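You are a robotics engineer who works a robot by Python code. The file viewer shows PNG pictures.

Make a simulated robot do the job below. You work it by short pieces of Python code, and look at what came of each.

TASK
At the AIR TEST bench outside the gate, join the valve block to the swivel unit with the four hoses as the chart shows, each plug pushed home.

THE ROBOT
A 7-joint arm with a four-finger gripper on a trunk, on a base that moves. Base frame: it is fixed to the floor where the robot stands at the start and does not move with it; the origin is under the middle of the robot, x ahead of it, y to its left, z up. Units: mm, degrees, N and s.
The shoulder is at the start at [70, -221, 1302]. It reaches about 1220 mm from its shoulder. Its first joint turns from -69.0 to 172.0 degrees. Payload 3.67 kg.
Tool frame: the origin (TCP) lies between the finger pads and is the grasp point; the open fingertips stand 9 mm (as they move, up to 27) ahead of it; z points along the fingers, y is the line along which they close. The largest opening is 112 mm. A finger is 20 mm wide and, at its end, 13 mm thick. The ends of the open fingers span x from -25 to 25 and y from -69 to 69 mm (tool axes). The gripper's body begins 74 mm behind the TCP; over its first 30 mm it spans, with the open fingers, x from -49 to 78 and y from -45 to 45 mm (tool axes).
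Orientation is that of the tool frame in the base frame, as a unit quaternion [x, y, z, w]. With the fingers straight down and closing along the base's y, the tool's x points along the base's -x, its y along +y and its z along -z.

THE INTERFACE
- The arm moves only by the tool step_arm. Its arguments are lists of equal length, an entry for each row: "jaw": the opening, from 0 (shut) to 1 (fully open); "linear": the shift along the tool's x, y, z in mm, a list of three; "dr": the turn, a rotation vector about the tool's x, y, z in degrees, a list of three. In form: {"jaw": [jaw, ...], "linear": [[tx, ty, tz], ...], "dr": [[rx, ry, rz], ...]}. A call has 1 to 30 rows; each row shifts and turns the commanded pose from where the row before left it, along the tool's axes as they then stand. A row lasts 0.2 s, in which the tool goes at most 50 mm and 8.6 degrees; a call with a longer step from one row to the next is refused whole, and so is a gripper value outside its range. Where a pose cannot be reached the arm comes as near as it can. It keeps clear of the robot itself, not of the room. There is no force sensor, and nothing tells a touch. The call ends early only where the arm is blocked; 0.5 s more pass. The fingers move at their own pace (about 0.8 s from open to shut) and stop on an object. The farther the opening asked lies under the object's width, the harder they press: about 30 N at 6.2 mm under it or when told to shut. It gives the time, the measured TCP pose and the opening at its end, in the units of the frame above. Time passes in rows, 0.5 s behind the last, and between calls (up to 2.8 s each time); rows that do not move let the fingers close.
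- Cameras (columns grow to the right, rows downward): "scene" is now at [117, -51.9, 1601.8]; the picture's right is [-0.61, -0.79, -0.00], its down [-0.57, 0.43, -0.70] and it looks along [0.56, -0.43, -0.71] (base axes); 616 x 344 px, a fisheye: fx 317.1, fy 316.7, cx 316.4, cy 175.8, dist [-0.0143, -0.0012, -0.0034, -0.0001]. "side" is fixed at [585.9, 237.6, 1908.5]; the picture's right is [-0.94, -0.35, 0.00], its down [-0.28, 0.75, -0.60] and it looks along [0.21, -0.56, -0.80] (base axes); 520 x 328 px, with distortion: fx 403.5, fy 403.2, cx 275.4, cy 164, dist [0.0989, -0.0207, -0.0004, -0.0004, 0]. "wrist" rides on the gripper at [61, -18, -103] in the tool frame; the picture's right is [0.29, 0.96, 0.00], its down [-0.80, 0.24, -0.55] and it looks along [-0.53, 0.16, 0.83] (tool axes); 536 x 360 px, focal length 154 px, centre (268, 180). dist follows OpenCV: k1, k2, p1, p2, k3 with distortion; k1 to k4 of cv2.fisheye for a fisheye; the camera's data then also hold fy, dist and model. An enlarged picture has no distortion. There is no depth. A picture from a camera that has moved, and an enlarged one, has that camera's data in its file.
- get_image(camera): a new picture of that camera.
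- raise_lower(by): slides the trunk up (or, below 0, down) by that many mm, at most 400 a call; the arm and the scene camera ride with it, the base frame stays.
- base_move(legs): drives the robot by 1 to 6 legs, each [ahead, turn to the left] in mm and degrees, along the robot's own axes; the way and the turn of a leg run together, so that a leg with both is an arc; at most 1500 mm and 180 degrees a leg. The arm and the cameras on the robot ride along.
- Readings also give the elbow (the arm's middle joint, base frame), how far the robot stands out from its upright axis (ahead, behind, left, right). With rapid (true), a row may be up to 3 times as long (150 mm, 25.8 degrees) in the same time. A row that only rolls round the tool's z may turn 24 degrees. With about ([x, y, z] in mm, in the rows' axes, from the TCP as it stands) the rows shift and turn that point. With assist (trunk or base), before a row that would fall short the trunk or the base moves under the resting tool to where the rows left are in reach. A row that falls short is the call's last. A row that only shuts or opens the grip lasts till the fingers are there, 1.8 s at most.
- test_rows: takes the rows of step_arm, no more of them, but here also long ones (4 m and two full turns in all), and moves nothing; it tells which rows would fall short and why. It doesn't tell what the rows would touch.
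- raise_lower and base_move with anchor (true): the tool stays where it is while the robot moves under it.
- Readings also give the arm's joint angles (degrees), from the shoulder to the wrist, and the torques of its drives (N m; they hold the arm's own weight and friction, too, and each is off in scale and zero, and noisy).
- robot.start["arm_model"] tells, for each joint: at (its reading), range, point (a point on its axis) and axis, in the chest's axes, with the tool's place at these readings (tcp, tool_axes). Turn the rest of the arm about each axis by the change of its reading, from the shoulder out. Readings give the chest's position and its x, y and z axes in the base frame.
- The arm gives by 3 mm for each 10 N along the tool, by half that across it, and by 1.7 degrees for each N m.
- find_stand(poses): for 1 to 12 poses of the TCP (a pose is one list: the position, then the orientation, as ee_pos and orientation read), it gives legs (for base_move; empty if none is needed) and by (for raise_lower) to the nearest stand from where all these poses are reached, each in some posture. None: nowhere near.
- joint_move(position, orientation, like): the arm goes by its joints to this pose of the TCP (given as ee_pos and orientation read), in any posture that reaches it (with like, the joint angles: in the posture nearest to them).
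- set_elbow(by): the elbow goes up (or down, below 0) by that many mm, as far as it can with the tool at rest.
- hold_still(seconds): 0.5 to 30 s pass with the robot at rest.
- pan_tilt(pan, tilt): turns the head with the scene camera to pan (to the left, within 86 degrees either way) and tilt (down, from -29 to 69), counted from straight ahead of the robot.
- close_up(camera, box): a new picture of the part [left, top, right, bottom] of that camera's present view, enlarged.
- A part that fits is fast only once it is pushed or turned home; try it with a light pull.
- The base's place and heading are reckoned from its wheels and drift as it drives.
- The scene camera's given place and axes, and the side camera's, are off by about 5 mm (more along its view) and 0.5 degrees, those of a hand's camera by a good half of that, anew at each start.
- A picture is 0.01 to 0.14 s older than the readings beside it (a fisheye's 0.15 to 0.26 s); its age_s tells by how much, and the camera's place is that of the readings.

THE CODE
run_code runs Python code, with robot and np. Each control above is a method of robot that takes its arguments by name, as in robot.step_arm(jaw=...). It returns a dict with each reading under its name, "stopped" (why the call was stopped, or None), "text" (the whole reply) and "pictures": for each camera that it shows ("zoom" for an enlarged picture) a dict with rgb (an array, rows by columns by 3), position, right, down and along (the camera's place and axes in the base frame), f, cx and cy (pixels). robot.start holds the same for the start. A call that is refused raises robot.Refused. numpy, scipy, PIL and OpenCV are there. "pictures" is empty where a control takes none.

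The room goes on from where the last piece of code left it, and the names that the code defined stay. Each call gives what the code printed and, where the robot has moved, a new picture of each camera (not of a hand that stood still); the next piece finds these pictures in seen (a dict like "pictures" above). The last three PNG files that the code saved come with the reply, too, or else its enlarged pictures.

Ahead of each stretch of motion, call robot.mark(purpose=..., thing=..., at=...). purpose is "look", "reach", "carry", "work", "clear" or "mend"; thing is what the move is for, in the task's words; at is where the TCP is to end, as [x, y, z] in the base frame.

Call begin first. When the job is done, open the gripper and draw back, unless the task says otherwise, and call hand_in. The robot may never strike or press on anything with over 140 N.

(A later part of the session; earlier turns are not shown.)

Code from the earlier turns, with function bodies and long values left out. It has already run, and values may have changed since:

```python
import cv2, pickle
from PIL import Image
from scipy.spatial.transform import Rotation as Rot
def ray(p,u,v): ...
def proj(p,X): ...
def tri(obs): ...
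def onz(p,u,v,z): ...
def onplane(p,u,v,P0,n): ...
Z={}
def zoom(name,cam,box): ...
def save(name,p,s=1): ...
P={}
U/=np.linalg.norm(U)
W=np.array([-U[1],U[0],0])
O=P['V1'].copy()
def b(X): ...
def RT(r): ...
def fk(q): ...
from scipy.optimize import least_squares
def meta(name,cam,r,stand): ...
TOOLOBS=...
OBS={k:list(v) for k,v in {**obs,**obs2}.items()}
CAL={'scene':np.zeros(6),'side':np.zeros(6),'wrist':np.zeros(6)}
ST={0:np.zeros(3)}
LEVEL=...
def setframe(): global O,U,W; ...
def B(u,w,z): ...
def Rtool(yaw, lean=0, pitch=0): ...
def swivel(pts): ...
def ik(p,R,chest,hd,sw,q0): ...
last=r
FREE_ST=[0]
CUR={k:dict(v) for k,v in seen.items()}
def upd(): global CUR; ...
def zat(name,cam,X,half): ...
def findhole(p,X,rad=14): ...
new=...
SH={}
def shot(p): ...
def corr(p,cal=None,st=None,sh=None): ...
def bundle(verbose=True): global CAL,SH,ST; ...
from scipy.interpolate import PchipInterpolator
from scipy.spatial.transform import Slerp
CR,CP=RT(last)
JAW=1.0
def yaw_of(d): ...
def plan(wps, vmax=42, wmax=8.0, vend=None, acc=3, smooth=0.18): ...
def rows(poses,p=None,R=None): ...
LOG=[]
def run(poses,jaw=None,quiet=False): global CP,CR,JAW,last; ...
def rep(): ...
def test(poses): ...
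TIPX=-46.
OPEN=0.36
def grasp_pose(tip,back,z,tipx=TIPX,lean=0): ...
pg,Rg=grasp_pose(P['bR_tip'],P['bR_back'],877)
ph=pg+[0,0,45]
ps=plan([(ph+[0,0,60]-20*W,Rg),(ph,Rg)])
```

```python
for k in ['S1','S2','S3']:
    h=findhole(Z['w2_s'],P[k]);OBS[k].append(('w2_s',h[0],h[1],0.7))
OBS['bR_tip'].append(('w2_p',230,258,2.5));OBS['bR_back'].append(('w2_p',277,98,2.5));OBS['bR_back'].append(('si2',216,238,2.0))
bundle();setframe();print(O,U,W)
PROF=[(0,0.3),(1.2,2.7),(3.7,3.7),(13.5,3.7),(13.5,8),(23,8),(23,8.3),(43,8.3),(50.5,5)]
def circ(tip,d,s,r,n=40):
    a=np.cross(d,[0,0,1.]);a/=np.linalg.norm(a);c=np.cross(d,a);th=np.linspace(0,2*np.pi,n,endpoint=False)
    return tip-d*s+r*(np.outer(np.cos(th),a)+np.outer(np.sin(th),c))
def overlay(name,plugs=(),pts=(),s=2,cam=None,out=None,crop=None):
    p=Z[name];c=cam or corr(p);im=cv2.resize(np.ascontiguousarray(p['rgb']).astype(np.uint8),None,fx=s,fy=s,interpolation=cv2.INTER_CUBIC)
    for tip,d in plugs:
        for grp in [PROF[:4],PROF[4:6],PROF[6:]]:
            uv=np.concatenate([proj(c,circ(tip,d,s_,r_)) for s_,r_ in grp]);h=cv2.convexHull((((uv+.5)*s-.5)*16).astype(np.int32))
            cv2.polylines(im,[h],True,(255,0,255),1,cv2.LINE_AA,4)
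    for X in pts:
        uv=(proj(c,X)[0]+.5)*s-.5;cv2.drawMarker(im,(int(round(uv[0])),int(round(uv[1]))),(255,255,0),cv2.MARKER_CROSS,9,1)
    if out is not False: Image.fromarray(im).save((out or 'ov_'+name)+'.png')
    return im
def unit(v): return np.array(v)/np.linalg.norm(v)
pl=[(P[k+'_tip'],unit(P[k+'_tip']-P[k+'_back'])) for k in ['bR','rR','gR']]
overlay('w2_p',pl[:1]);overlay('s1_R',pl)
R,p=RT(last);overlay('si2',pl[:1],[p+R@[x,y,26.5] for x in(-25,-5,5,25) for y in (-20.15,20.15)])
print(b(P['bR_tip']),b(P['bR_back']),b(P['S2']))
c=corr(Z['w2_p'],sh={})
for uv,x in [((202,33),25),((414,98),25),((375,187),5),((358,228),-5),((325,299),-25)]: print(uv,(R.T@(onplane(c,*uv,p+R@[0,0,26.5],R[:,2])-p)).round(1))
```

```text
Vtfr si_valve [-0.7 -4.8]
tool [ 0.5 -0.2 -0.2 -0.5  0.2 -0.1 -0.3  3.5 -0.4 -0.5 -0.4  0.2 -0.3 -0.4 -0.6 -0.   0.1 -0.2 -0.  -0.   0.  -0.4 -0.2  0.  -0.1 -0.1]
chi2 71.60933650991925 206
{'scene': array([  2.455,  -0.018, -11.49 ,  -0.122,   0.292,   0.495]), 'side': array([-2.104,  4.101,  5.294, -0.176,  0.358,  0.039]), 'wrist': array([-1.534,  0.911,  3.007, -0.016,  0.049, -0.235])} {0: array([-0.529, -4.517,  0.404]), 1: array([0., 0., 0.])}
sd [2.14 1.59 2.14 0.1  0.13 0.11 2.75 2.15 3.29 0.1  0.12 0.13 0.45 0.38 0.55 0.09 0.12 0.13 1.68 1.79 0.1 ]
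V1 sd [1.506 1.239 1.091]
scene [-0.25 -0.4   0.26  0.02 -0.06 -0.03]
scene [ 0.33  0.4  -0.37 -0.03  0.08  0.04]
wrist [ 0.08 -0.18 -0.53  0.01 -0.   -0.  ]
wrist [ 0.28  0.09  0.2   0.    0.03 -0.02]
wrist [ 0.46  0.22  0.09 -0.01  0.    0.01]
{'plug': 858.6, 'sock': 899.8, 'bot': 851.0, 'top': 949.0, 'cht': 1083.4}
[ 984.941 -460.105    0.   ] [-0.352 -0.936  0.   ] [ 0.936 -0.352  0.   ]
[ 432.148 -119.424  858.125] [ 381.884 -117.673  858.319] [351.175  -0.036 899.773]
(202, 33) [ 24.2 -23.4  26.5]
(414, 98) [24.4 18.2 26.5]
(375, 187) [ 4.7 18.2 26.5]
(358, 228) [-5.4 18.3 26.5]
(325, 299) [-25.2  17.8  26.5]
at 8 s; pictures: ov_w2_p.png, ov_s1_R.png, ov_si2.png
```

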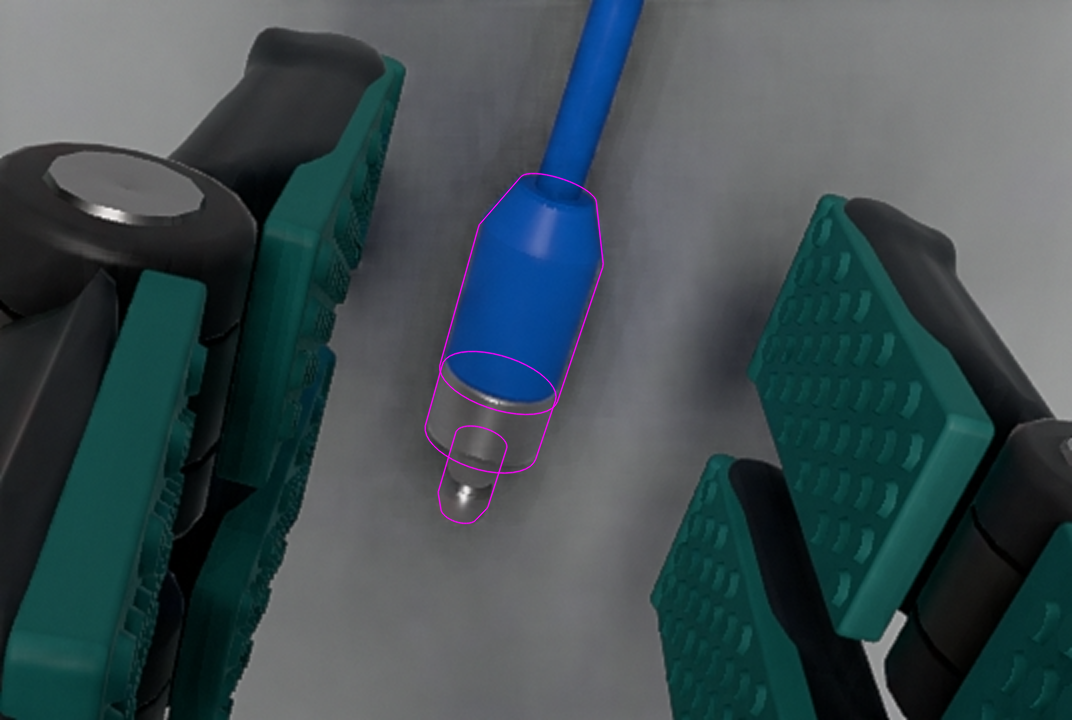

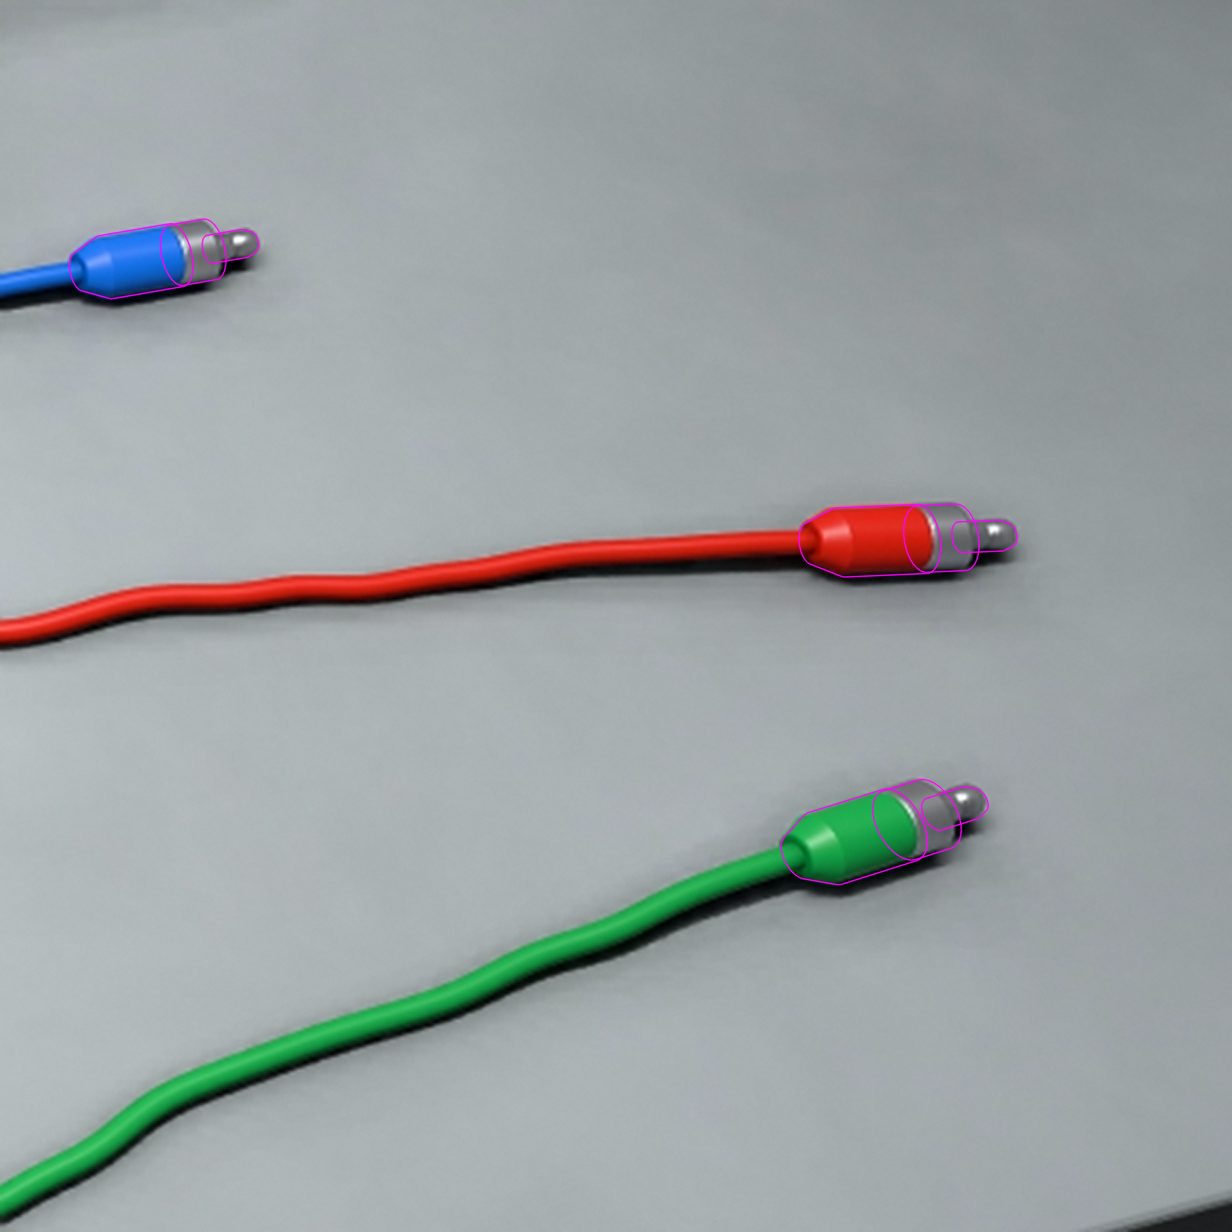

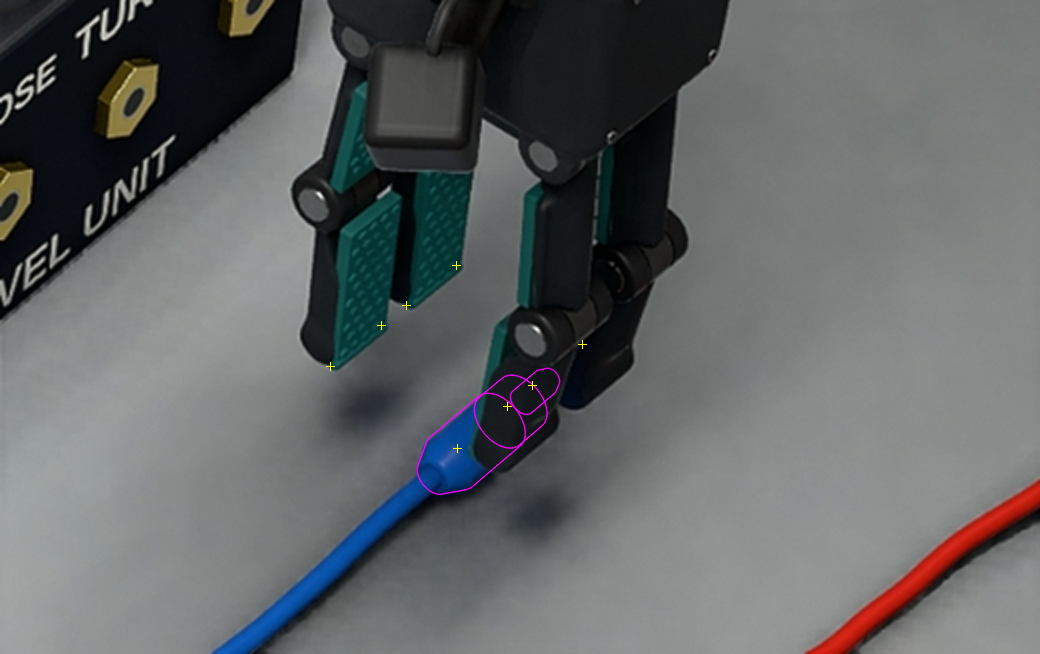

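```python
PROF=[(0,0.3),(1.2,2.7),(3.7,3.7),(14,3.7),(14,8),(23.7,8),(23.7,7.9),(43,7.9),(50.5,4.6)]
pg,Rg=grasp_pose(P['bR_tip'],P['bR_back'],878);pg=pg+Rg[:,1]*2.0
ps=plan([(pg,Rg)],vmax=20,acc=2)
run(ps+[ps[-1]]*2,jaw=[OPEN]*(len(ps)+1)+[0])
upd();zat('w3_p','wrist',[P['bR_tip'],P['bR_back']],25);zat('si3','side',[CP,P['bR_tip']],20)
```

```text
t 10.1 tcp(b) [ 384.  -113.1  880.2] err [-2.2  2.7  2.2] rot err [ 0.1   0.06 -0.03] gap 16.2 q [109.6, -3.2, -38.5, 94.0, 64.6, -41.7, 22.5] tq [52.59, -4.94, -14.38, -5.0, 0.19, 0.03, 0.13] elbow [  85. -261. 1448.] chest z 1302.5
at 10 s; pictures: scene, wrist, side, 053_zoom.png, 054_zoom.png
```

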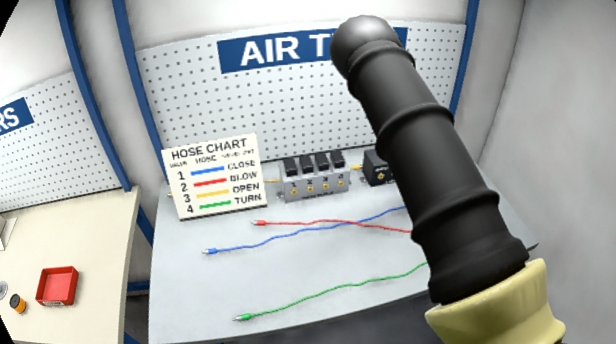

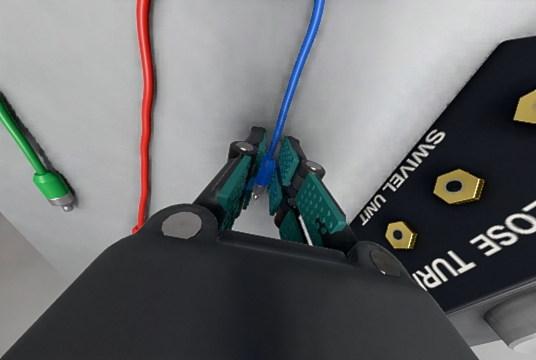

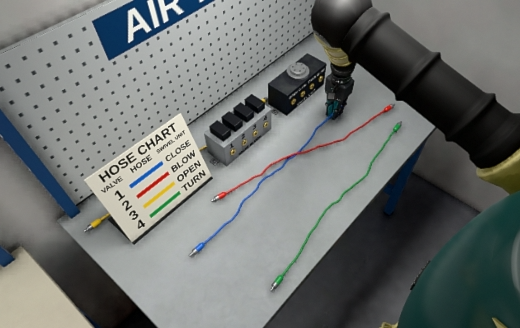

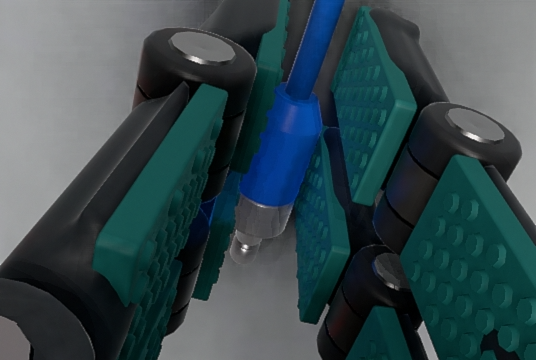

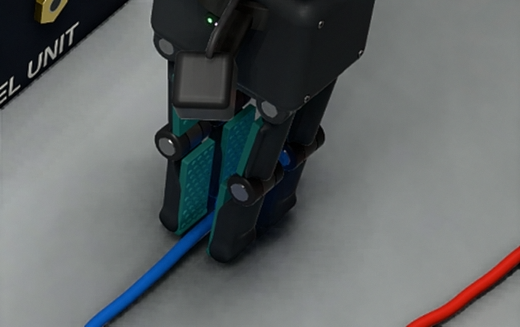

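```python
zat('w3_s','wrist',[P['S2'],P['S3']],25);zat('w3_q','wrist',[P['bR_tip'],P['bR_back']],10)
for k in ['S2','S3']: print(k,findhole(Z['w3_s'],P[k]),proj(corr(Z['w3_s']),P[k]))
R,p=RT(last);print(last['text'])
print('cam in tool',R.T@(Z['w3_s']['position']-p))
d0=unit(P['bR_tip']-P['bR_back']);print('tip before, in tool',R.T@(P['bR_tip']-p),R.T@d0)
overlay('w3_q',[(P['bR_tip'],d0)],[p+R@[x,y,26.5] for x in(-25,-5,5,25) for y in (-8.1,8.1)])
overlay('si3',[(P['bR_tip'],d0)],[p+R@[x,y,26.5] for x in(-25,-5,5,25) for y in (-8.1,8.1)]);
```

```text
S2 (np.float64(370.8422999327505), np.float64(85.23268325487558), np.float64(94.92132399617442)) [[369.684  90.742]]
S3 (np.float64(164.04558204768585), np.float64(263.69284712482465), np.float64(74.0584707730423)) [[163.864 268.181]]
t: 10.1
ee_pos: [743.8, -779.7, 880.2]
orientation: [0.832, 0.555, 0.0, -0.001]
finger_gap: 16.2
joint angles: [109.6, -3.2, -38.5, 94.0, 64.6, -41.7, 22.5]
joint torques: [52.59, -4.94, -14.38, -5.0, 0.19, 0.03, 0.13]
elbow: [711.1, -447.9, 1447.7]
joints allow a turn about the tool's z of: [150.0, -290.0]
trunk travel left (down, up): [-750.0, 90.0]
robot x, y, heading: [250.9, -43.9, -20.6]
stands out: [776.0, 280.0, 300.0, 581.0]
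chest position: [252.0, -48.0, 1302.5]
chest axes: [[0.9368, -0.3498, -0.0003], [0.3498, 0.9368, 0.0004], [0.0001, -0.0005, 1.0]]
head pan, tilt: [-13.9, 42.1]
cam in tool [  61.649  -21.222 -103.096]
tip before, in tool [-48.311  -4.61   22.03 ] [-1.    -0.001  0.003]
at 10 s; pictures: ov_w3_q.png, ov_si3.png
```

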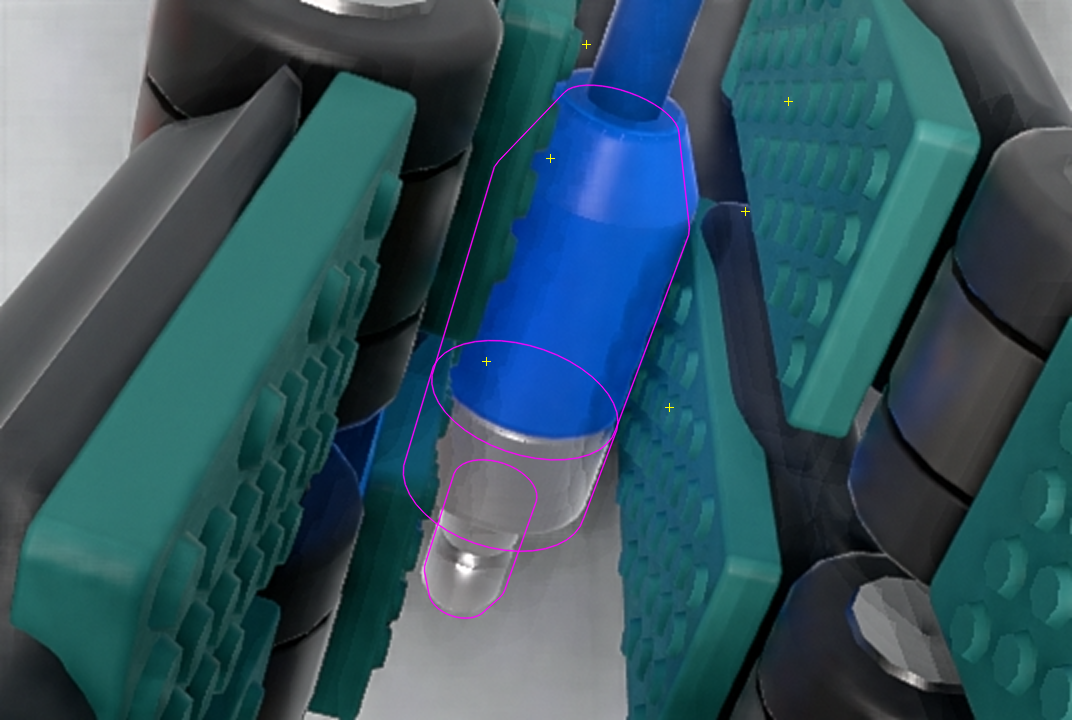

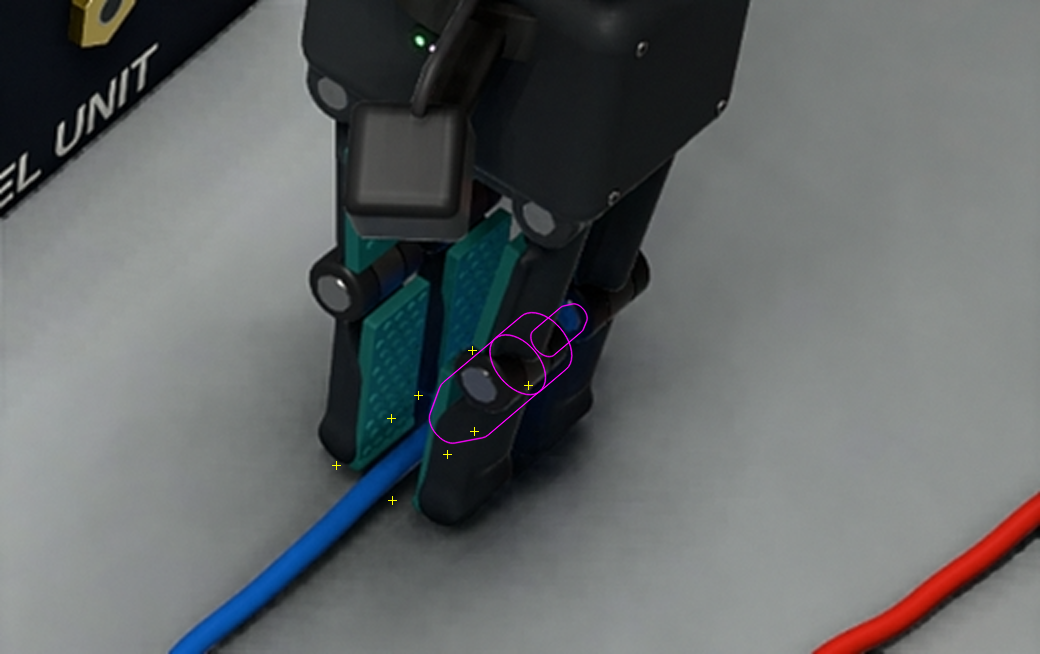

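```python
def camM(p):
    M=np.stack([p['right'],p['down'],p['along']],1).astype(float);u_,_,vt=np.linalg.svd(M);return u_@vt
Ms=[];cs=[]
for n in ['w0_l','w1_s','w2_p','w3_p']:
    q=Z[n];Ms.append(q['R'].T@camM(q));cs.append(q['R'].T@(q['position']-q['p']));print(n,cs[-1],np.degrees(Rot.from_matrix(Ms[-1]@Ms[0].T).as_rotvec()))
M0=Rot.from_matrix(np.array(Ms)).mean().as_matrix();C0=np.array([61,-18,-103.])
def tool_from(q): R=camM(q)@M0.T;return R,np.array(q['position'])-R@C0
for n,(cp,cr) in zip(['w2_p','w3_p'],[l[:2] for l in LOG]):
    R,p=tool_from(Z[n]);print(n,'true-cmd',(p-cp).round(2),np.degrees(Rot.from_matrix(cr.T@R).as_rotvec()).round(2))
R,p=tool_from(Z['w1_s']);print('at stand 1: true - reading',p-Z['w1_s']['p'])
grp={'w0_l':['w0_l','w0_r','sc_g2','si_g2'],'w2_p':['w2_p','si2'],'w3_p':['w3_p','w3_q','si3']}
for k,ns in grp.items():
    R,p=tool_from(Z[k])
    for n in ns: Z[n].update(R=R,p=p)
def meta(name,cam,r,stand):
    R,p=tool_from(CUR['wrist']);Z[name].update(cam=cam,stand=stand,R=R,p=p)
for k in ['S2','S3']:
    h=findhole(Z['w3_s'],P[k]);OBS[k].append(('w3_s',h[0],h[1],0.7))
TOOLOBS=[t for t in TOOLOBS if not(t[0]=='w0_l' and t[3][0]==-25)]
TOOLOBS+=[('w2_p',202,33,[25,-20.15,26.7]),('w2_p',414,98,[25,20.15,26.7]),('w2_p',375,187,[5,20.15,26.7]),('w2_p',358,228,[-5,20.15,26.7]),('w2_p',325,299,[-25,20.15,26.7])]
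bundle();setframe();print(O,U,W)
R,p=Z['w3_q']['R'],Z['w3_q']['p'];d0=unit(P['bR_tip']-P['bR_back']);print('tip before, in tool',R.T@(P['bR_tip']-p),R.T@d0)
```

```text
w0_l [  61.8  -16.9 -102.8] [0. 0. 0.]
w1_s [  63.709  -18.095 -104.4  ] [ 0.048  0.033 -0.106]
w2_p [  61.419  -19.429 -102.9  ] [ 0.172  0.022 -0.09 ]
w3_p [  61.649  -21.222 -103.096] [0.127 0.086 0.171]
w2_p true-cmd [-2.32  2.02  1.49] [ 0.09 -0.01 -0.1 ]
w3_p true-cmd [0.35 3.08 2.24] [0.14 0.11 0.15]
at stand 1: true - reading [-2.533  1.039  1.414]
   Vtfr si_valve [-0.7 -4.7]
tool [ 0.6 -0.  -0.2 -0.3  0.3  0.2  0.1 -0.2  0.1  0.6  0.1  0.  -0.2  0.4  0.1 -0.1 -0.   0.   0.  -0.4 -0.3  0.1  0.1  0.   0.8 -0.3 -0.6 -0.6 -0.7 -0.1 -0.8
 -0.3 -0.3  0.1]
chi2 59.30413986245297 218
{'scene': array([  1.643,   1.058, -12.696,  -0.09 ,   0.267,   0.531]), 'side': array([-2.399,  5.08 ,  2.882, -0.177,  0.326,  0.1  ]), 'wrist': array([-0.201,  0.148,  3.211, -0.076,  0.004, -0.202])} {0: array([-0.239, -4.674,  0.437]), 1: array([0., 0., 0.])}
sd [2.12 1.58 2.01 0.1  0.13 0.11 2.73 2.17 3.08 0.1  0.12 0.13 0.4  0.33 0.55 0.09 0.11 0.13 1.66 1.78 0.1 ]
V1 sd [1.371 1.075 0.918]
scene [-0.21 -0.25  0.17  0.01 -0.05 -0.02]
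scene [ 0.26  0.28 -0.28 -0.01  0.06  0.04]
wrist [ 0.01 -0.14 -0.44  0.01 -0.01 -0.  ]
wrist [ 0.24  0.21  0.25 -0.01  0.03 -0.02]
wrist [ 0.32 -0.24  0.    0.    0.    0.  ]
wrist [-0.15  0.43  0.11 -0.01 -0.    0.01]
{'plug': 857.5, 'sock': 898.8, 'bot': 850.0, 'top': 948.2, 'cht': 1082.9}
[ 986.591 -459.       0.   ] [-0.353 -0.936  0.   ] [ 0.936 -0.353  0.   ]
tip before, in tool [-48.148  -0.2    23.128] [-1.     0.002  0.002]
at 10 s; pictures: none, as the robot has not moved
```

```python
CP=CP+np.array([-1.5,2.0,1.6])
def true_tool(): return tool_from(CUR['wrist'])
def rep():
    upd();R,p=true_tool();print('t',last['t'],'tcp(b)',b(p).round(1),'true-cmd(b)',(b(p)-b(CP)).round(1),'rot',np.degrees(Rot.from_matrix(CR.T@R).as_rotvec()).round(2),'gap',last['finger_gap'],'\n q',last['joint angles'],'tq',last['joint torques'],'elbow',b(last['elbow']).round(),'chest z',last['chest position'][2])
HT=np.array([-47.5,0,22.5])
Ri=Rtool(0);pre=P['S2']-W*14-Ri@HT
ps=plan([(CP+[0,0,30],CR),(B(360,-95,928),Rtool(-40)),(pre,Ri)],vmax=30);test(ps)
robot.mark(purpose='carry',thing='blue hose plug to CLOSE',at=pre.tolist())
run(ps)
def look(tag,sock):
    R,p=true_tool();tip=p+R@HT;d=-R[:,0]
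    zat('w'+tag,'wrist',[tip,tip-d*45,P[sock]],14);zat('si'+tag,'side',[tip,P[sock]],12)
    overlay('w'+tag,[(tip,d)],[P[sock]]);overlay('si'+tag,[(tip,d)],[P[sock]])
    for n in ['w'+tag,'si'+tag]: print(n,findhole(Z[n],P[sock]),proj(corr(Z[n]),P[sock]),'tip',proj(corr(Z[n]),tip))
look('4','S2')
```

```text
16 every row is in reach
t 13.7 tcp(b) [351.1 -61.  922.2] true-cmd(b) [-0.7  0.6  0.9] rot [0.11 0.05 0.2 ] gap 16.2 
 q [117.3, 3.0, -26.2, 89.2, 38.2, -36.6, -47.2] tq [54.64, -6.39, -8.88, -7.15, 0.21, 0.24, 0.16] elbow [ 141. -288. 1510.] chest z 1301.8
w4 None [[237.243 286.703]] tip [[254.428 246.058]]
si4 (np.float64(242.63911845730027), np.float64(150.95592286501378), np.float64(28.73749785961735)) [[241.374 150.244]] tip [[277.808 171.167]]
at 15 s; pictures: scene, wrist, side, ov_w4.png, ov_si4.png
```

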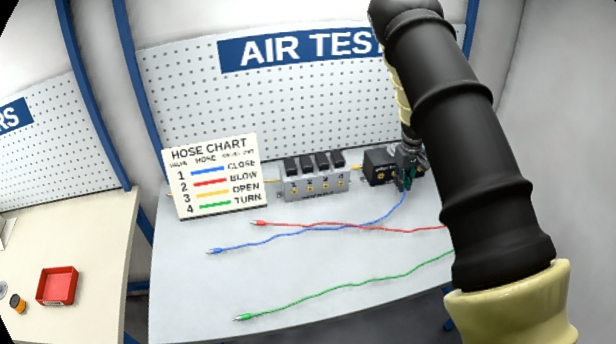

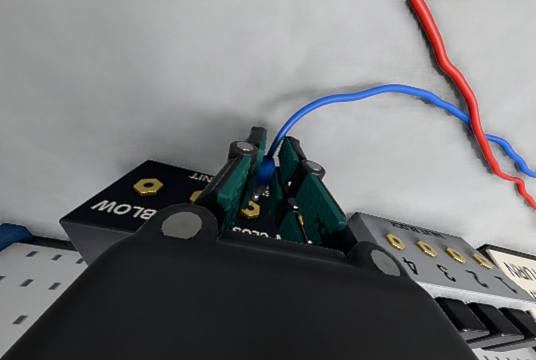

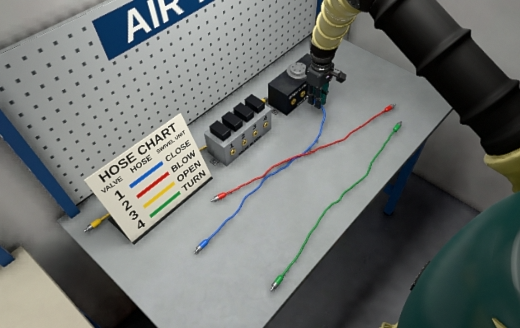

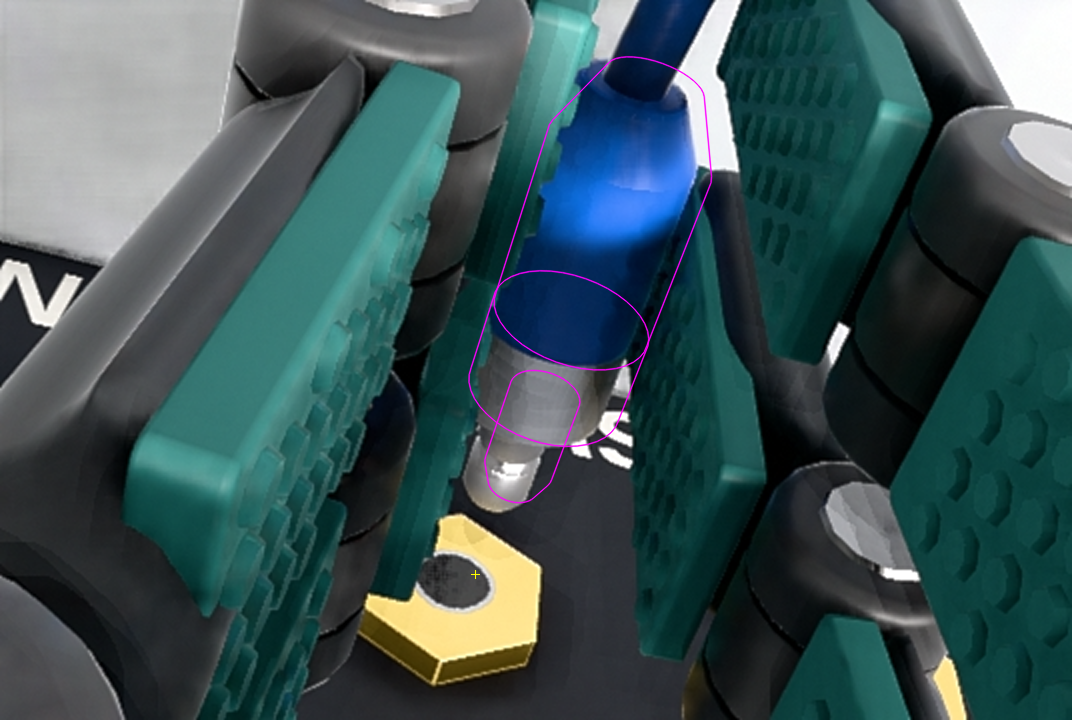

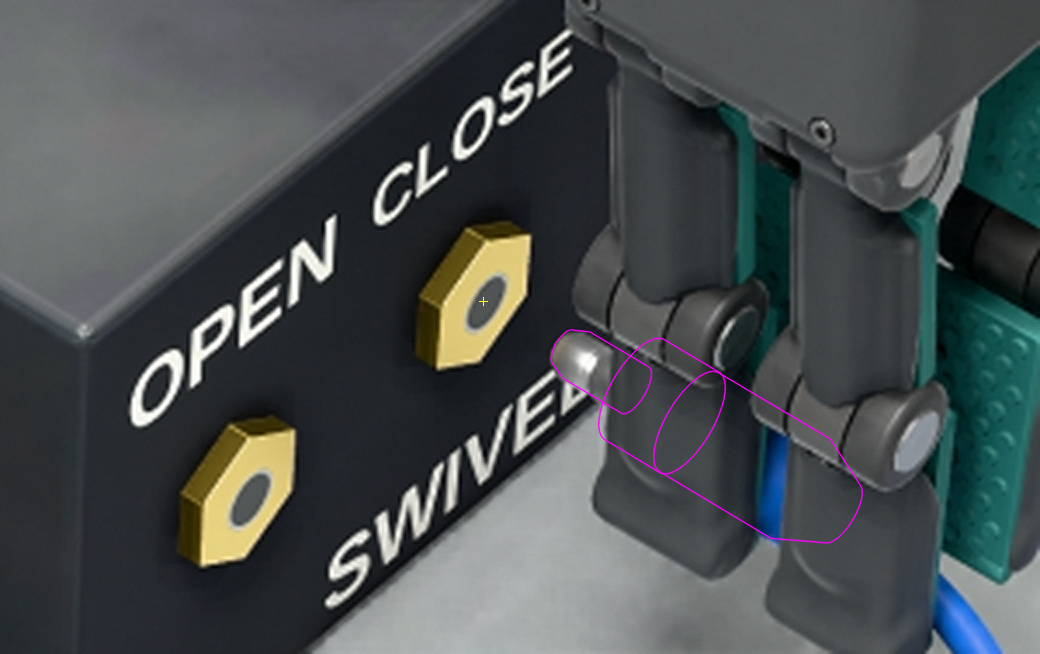

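```python
def h2(uv): return (np.array(uv,float)+.5)/2-.5
def align(tag,sock,picks,prior=None,show=True):
    # picks: {picture: {'nip':uv,'back':uv,'hole':uv}} in the doubled overlay's pixels
    R,p=true_tool();prior=HT if prior is None else prior;names=list(picks)
    def un(x): return p+R@x[:3],-R@unit([1,x[3],x[4]]),x[5:8]
    def f(x):
        tip,d,s=un(x);r=list((x[:3]-prior)/[1.5,1.5,1.5])+list(x[3:5]/0.05)+list((s-P[sock])/1.0)
        for i,n in enumerate(names):
            c=corr(Z[n]);sc=c['f']/((tip-c['position'])@c['along']);off=x[8+2*i:10+2*i];w_=Z[n]['cam']=='wrist'
            r+=list(off/(0.01 if w_ else 1.2))
            for k,X,sg in [('nip',tip-d*3.7,.2),('back',tip-d*50.5,.4),('hole',s,.2)]:
                if k in picks[n]: r+=list(((proj(c,X)[0]-h2(picks[n][k]))/sc+off)/(sg*(1 if w_ else 1.6)))
        return np.array(r)
    s_=least_squares(f,np.concatenate([prior,[0,0],P[sock],np.zeros(2*len(names))]));x=s_.x;tip,d,s=un(x)
    C=np.linalg.inv(s_.jac.T@s_.jac);Jm=np.zeros((3,len(x)));Jm[:,:3]=-np.array([U,W,[0,0,1]])@R;Jm[:,5:8]=np.array([U,W,[0,0,1]])
    print('chi2',round(2*s_.cost,1),'tip in tool',x[:3].round(2),'plug yaw',round(yaw_of(d),1),'pitch',round(np.degrees(np.arcsin(d[2])),1),'socket shift',(b(s)-b(P[sock])).round(2),'off',x[8:].round(2))
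    print('socket - tip (u,w,z)',(b(s)-b(tip)).round(2),'sd',np.sqrt(np.diag(Jm@C@Jm.T)).round(2))
    if show:
        for n in names: overlay(n,[(tip,d)],[s])
    return x[:3],d,s,s-tip
ht,d,s,dv=align('4','S2',{'w4':{'nip':(501,477),'back':(636,88),'hole':(455,581)},'si4':{'nip':(577,357),'hole':(486,302)}})
```

```text
chi2 10.4 tip in tool [-48.76  -1.47  21.83] plug yaw -0.3 pitch 1.1 socket shift [1.87 1.11 0.55] off [-0.    0.    0.05  1.97]
socket - tip (u,w,z) [ 0.9  13.3  -0.96] sd [0.27 0.46 0.53]
at 15 s; pictures: ov_w4.png, ov_si4.png
```

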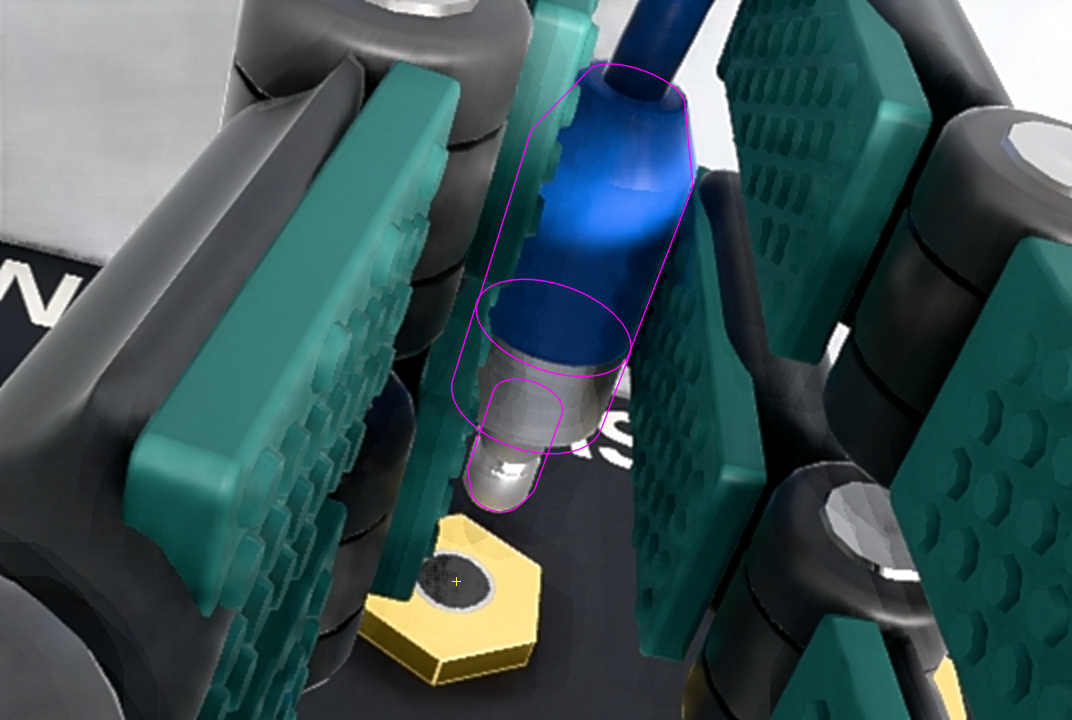

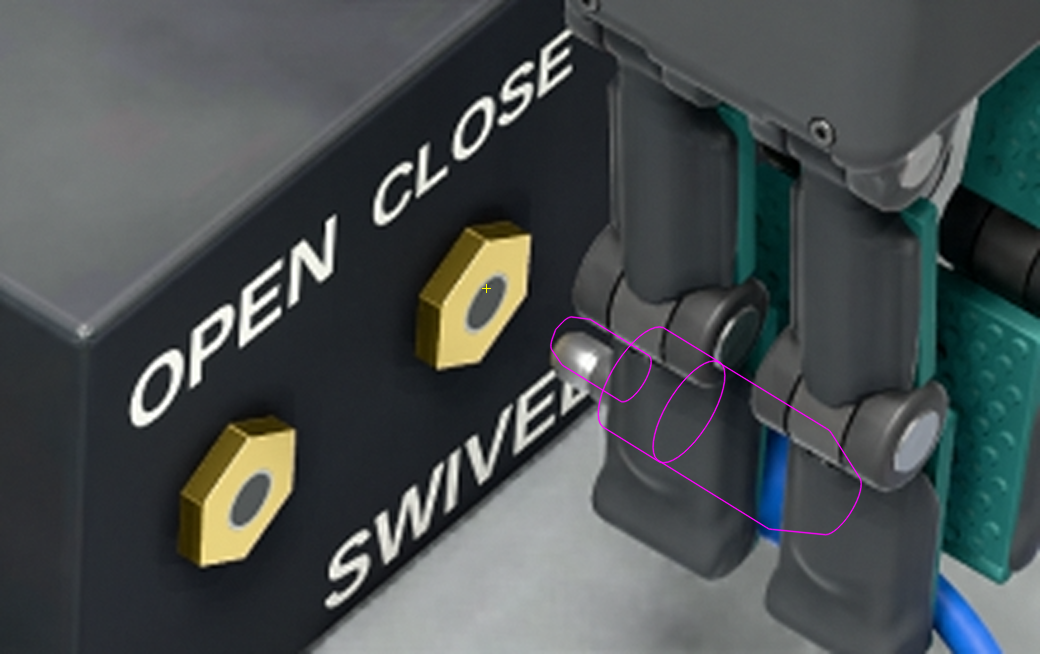

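```python
def insert(dv,over=3.0,depth=14.0):
    lat=dv-W*(dv@W);gap=dv@W;p0=CP.copy();tot=gap+depth+over
    ws=list(np.linspace(0,gap-2,4)[1:])+list(np.linspace(gap-2,tot,6)[1:])
    return [(p0+lat*min(1,(i+1)/2)+W*w_,CR) for i,w_ in enumerate(ws)]
HT=ht
ps=insert(dv);robot.mark(purpose='work',thing='blue hose plug into CLOSE',at=ps[-1][0].tolist())
run(ps);look('5','S2')
```

```text
t 16.8 tcp(b) [352.4 -35.3 922.1] true-cmd(b) [-0.3 -4.1  1.7] rot [ 0.11  0.44 -0.17] gap 16.2 
 q [115.2, 2.5, -27.1, 84.4, 37.7, -40.1, -45.4] tq [58.11, -11.22, -5.6, -14.32, 1.68, 3.23, 0.03] elbow [ 131. -281. 1494.] chest z 1301.5
w5 None [[263.126 226.455]] tip [[234.628 280.941]]
si5 None [[279.274 175.144]] tip [[246.99  146.941]]
at 17 s; pictures: scene, wrist, side, ov_w5.png, ov_si5.png
```

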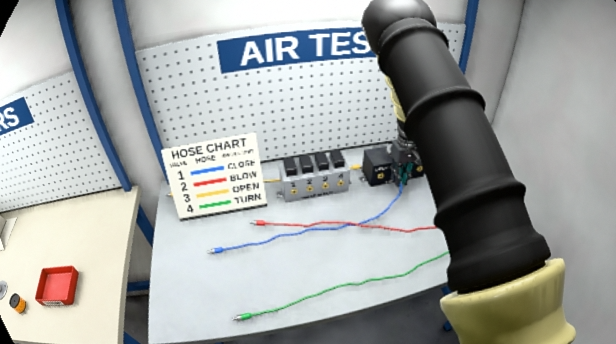

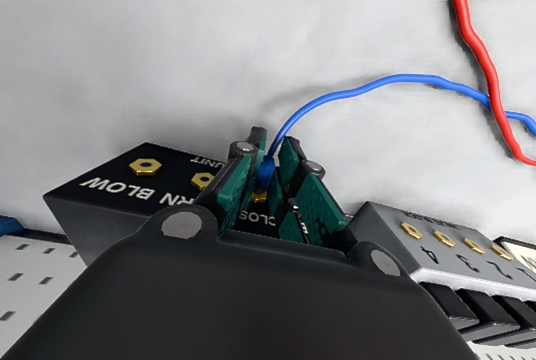

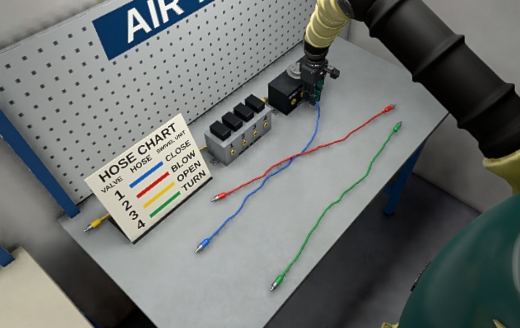

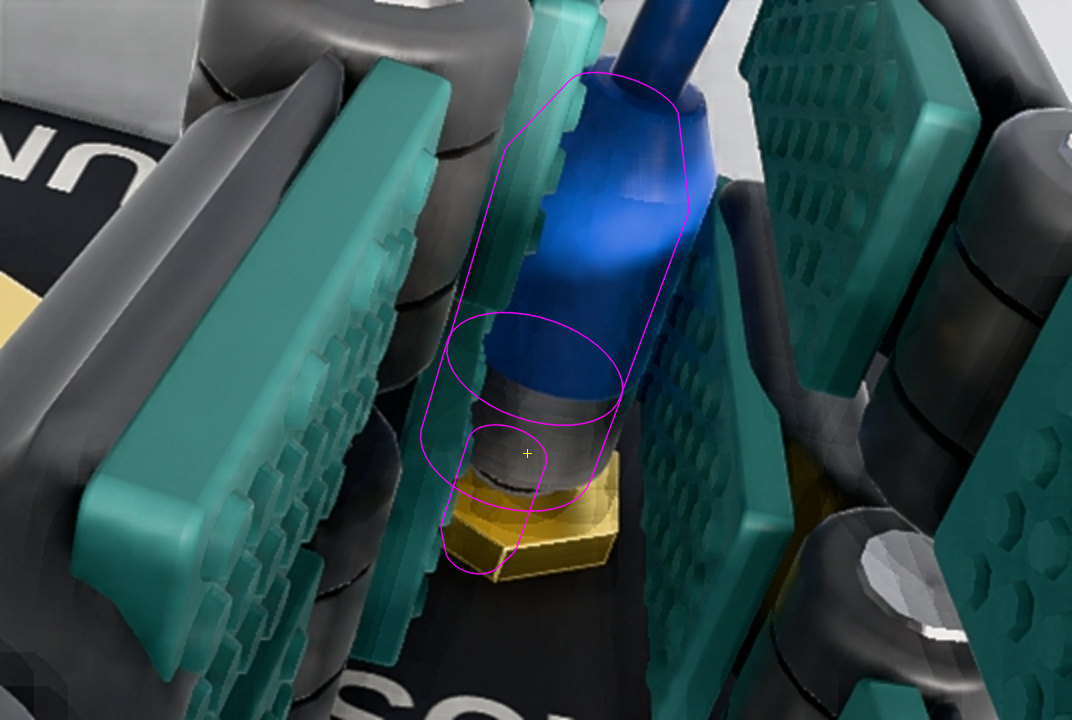

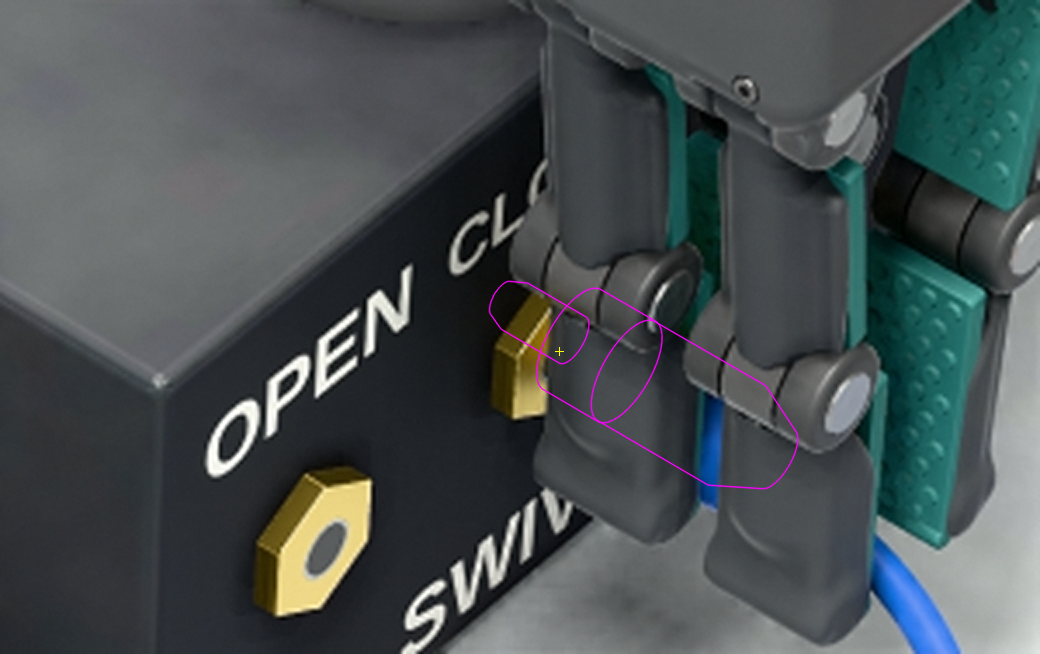

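```python
def force(tq0=None,i0=None):
    q=np.array(last['joint angles']);R_,t,pts,axs=fk(q);Rc=np.array(last['chest axes']).T
    tip=t+R_@[-15,0,22];J=np.array([np.cross(axs[i],tip-pts[i])/1000 for i in range(7)])
    dt=np.array(last['joint torques'])-np.array(tq0);w_=1/np.array([2.5,1.5,1.5,1.,.2,.2,.15])
    F=Rc@np.linalg.lstsq(J*w_[:,None],dt*w_,rcond=None)[0];return np.array([F@U,F@W,F[2]]).round(1)
TQ0=LOG[-2][5];print('force',force(TQ0))
R,p=true_tool();zat('w5b','wrist',[P['S2']],13);zat('w5c','wrist',[P['S3'],P['S4']],20)
for k in ['S3','S4']: print(k,findhole(Z['w5c'],P[k]),proj(corr(Z['w5c']),P[k]))
```

```text
force [ 1.1 15.9 -6.1]
S3 (np.float64(420.2489711934156), np.float64(223.4320987654321), np.float64(45.859787584918394)) [[426.545 218.371]]
S4 (np.float64(102.39919586444572), np.float64(145.63526708788052), np.float64(48.72532469484984)) [[110.354 140.84 ]]
at 17 s; pictures: 073_zoom.png, 074_zoom.png
```

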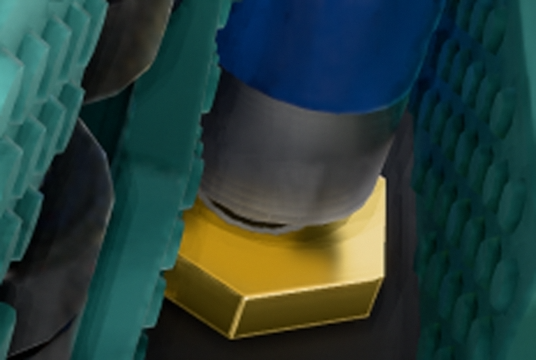

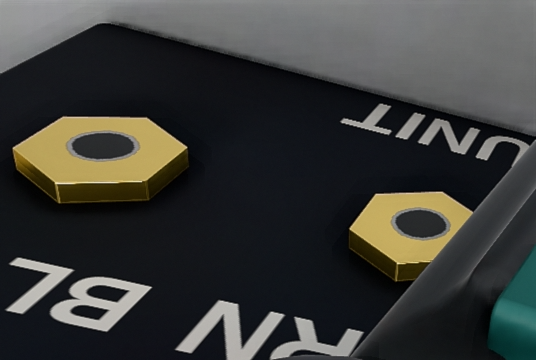

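```python
run([(CP+W*2.5,CR),(CP+W*5,CR)]);print('force',force(TQ0))
zat('w6b','wrist',[P['S2']],16);
```

```text
t 17.9 tcp(b) [352.7 -31.9 921.3] true-cmd(b) [ 0.  -5.7  0.9] rot [-0.05  0.48 -0.15] gap 16.2 
 q [114.8, 2.5, -27.2, 83.6, 37.6, -40.5, -44.9] tq [59.74, -11.39, -5.73, -14.96, 1.81, 3.84, 0.03] elbow [ 132. -275. 1492.] chest z 1301.4
force [ 2.2 18.  -6.7]
at 18 s; pictures: scene, wrist, side, 079_zoom.png
```

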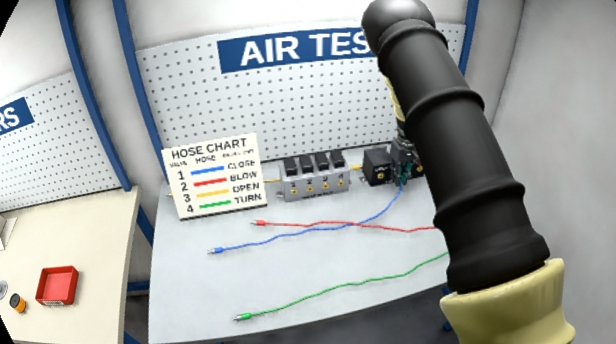

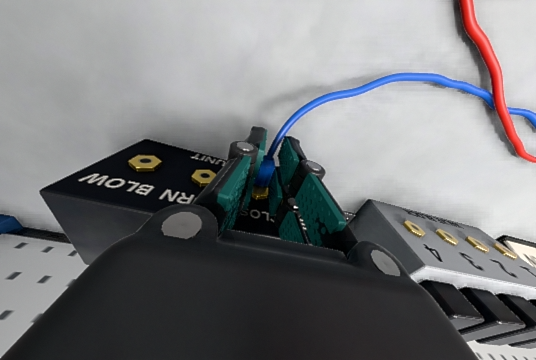

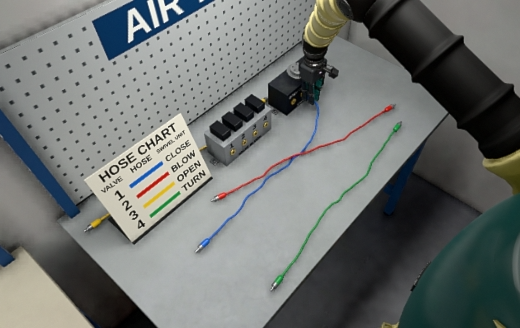

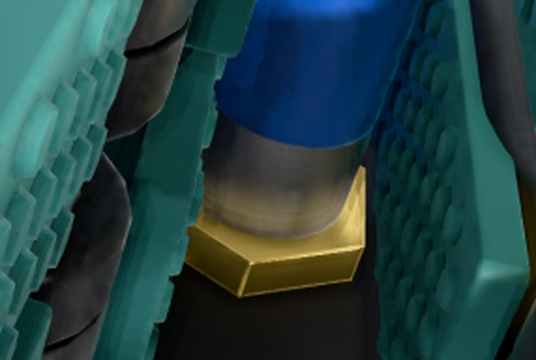

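```python
run([(CP-W*4.5,CR),(CP-W*9,CR)]);print('force',force(TQ0))
zat('w7b','wrist',[P['S2']],16);
```

```text
t 18.7 tcp(b) [352.7 -31.9 920.8] true-cmd(b) [-0.   3.4  0.5] rot [ 0.24 -0.3  -0.24] gap 16.2 
 q [115.5, 2.6, -26.9, 84.7, 37.8, -39.2, -45.4] tq [53.96, -6.27, -8.44, -5.47, -0.14, -1.22, -0.13] elbow [ 135. -280. 1492.] chest z 1300.5
force [-2.9 -5.6  3.9]
at 19 s; pictures: scene, wrist, side, 085_zoom.png
```

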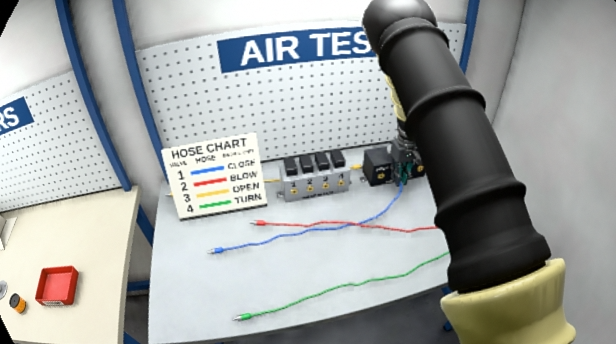

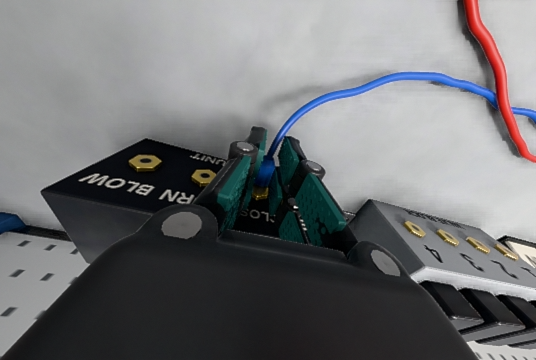

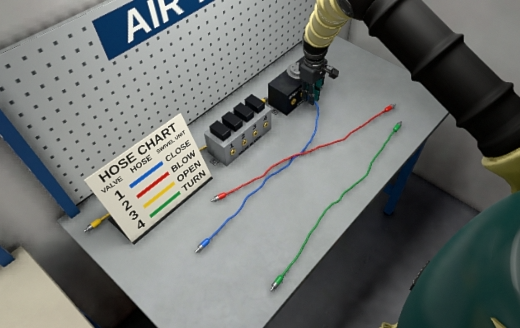

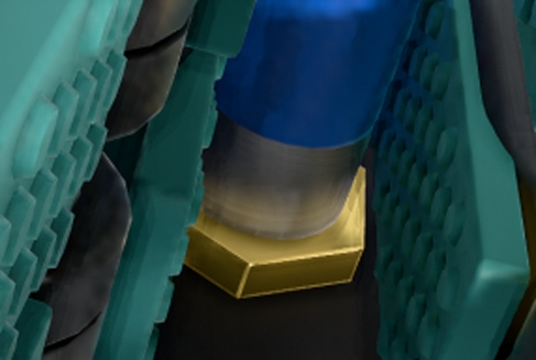

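```python
from scipy.optimize import minimize
PROF=[(0,0.3),(1.2,2.9),(3.7,3.9),(14,3.9),(14,8),(24.2,8),(24.2,7.8),(43,7.8),(50.5,4.8)]
def cmask(rgb,col):
    im=rgb.astype(float);r_,g_,b_=im[...,0],im[...,1],im[...,2];m=im.max(2)+12
    v={'r':(r_-np.maximum(g_,b_))/m,'b':(b_-r_)/m-np.maximum(0,(g_-0.72*b_))/m*3,'g':(g_-r_)/m-np.maximum(0,(b_-0.72*g_))/m*3,'y':(np.minimum(r_,g_*1.15)-b_)/m}[col]
    return np.clip((v-0.2)/0.25,0,1)
def hullmask(c,tip,d,grp,shape):
    uv=np.concatenate([proj(c,circ(tip,d,s_,r_)) for s_,r_ in grp]);h=cv2.convexHull((uv*16).astype(np.int32));m=np.zeros(shape,np.uint8);cv2.fillConvexPoly(m,h,255,cv2.LINE_AA,4);return m/255.
ZP=857.7
def fitplug(name,col,tip,d,z=None,show=True):
    z=ZP if z is None else z
    p=Z[name];c=corr(p);cm=cv2.GaussianBlur(cmask(p['rgb'],col),(0,0),1.0);sh=cm.shape
    def un(x):
        a=np.radians(x[2]*2);dd=np.cos(a)*W-np.sin(a)*U;cen=B(x[0],x[1],z);return cen+dd*35,dd
    def cost(x):
        t,dd=un(x);m=hullmask(c,t,dd,PROF[6:],sh)
        if (c['position']-t)@dd>-24: m=m*(1-hullmask(c,t,dd,PROF[4:6],sh))
        return -(m*(2*cm-1)).sum()
    cb=b(tip-d*35);best=None
    for dx in [(0,0,0),(3,0,2),(-3,0,-2),(0,3,2),(0,-3,-2)]:
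        x0=np.array([cb[0],cb[1],yaw_of(d)/2])+dx
        s=minimize(cost,x0,method='Nelder-Mead',options=dict(initial_simplex=np.vstack([x0,x0+2*np.eye(3)]),xatol=.03,fatol=.3))
        if best is None or s.fun<best.fun: best=s
    t,dd=un(best.x);area=hullmask(c,t,dd,PROF[6:],sh).sum()
    print(name,col,'tip',b(t).round(1),'yaw',round(yaw_of(dd),1),'score',round(-best.fun/area,2))
    if show: overlay(name,[(t,dd)],s=1)
    return t,dd
PL={k:(P[k+'_tip'],unit((P[k+'_tip']-P[k+'_back'])*[1,1,0])) for k in ['rR','rL','bL','gR','gL']}
def locate(k,cams,half=14,show=True):
    out=[]
    for cam in cams:
        t,d=PL[k];zat(k+cam,cam,[t,t-d*50],half);out.append(fitplug(k+cam,k[0],t,d,show=show))
    PL[k]=(np.mean([o[0] for o in out],0),unit(np.mean([o[1] for o in out],0)));return PL[k]
print(b(PL['rR'][0]),yaw_of(PL['rR'][1]));fitplug('w2_p','b',P['bR_tip'],d0);fitplug('s1_R','r',*PL['rR']);locate('rR',['side'])
```

```text
[ 560.976 -254.646  858.017] -102.19381389882216
w2_p b tip [ 432.1 -119.5  857.7] yaw -91.7 score 0.95
s1_R r tip [ 560.1 -253.3  857.7] yaw -100.7 score 0.96
rRside r tip [ 561.9 -257.7  857.7] yaw -101.5 score 0.96
at 19 s; pictures: ov_w2_p.png, ov_s1_R.png, ov_rRside.png
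```

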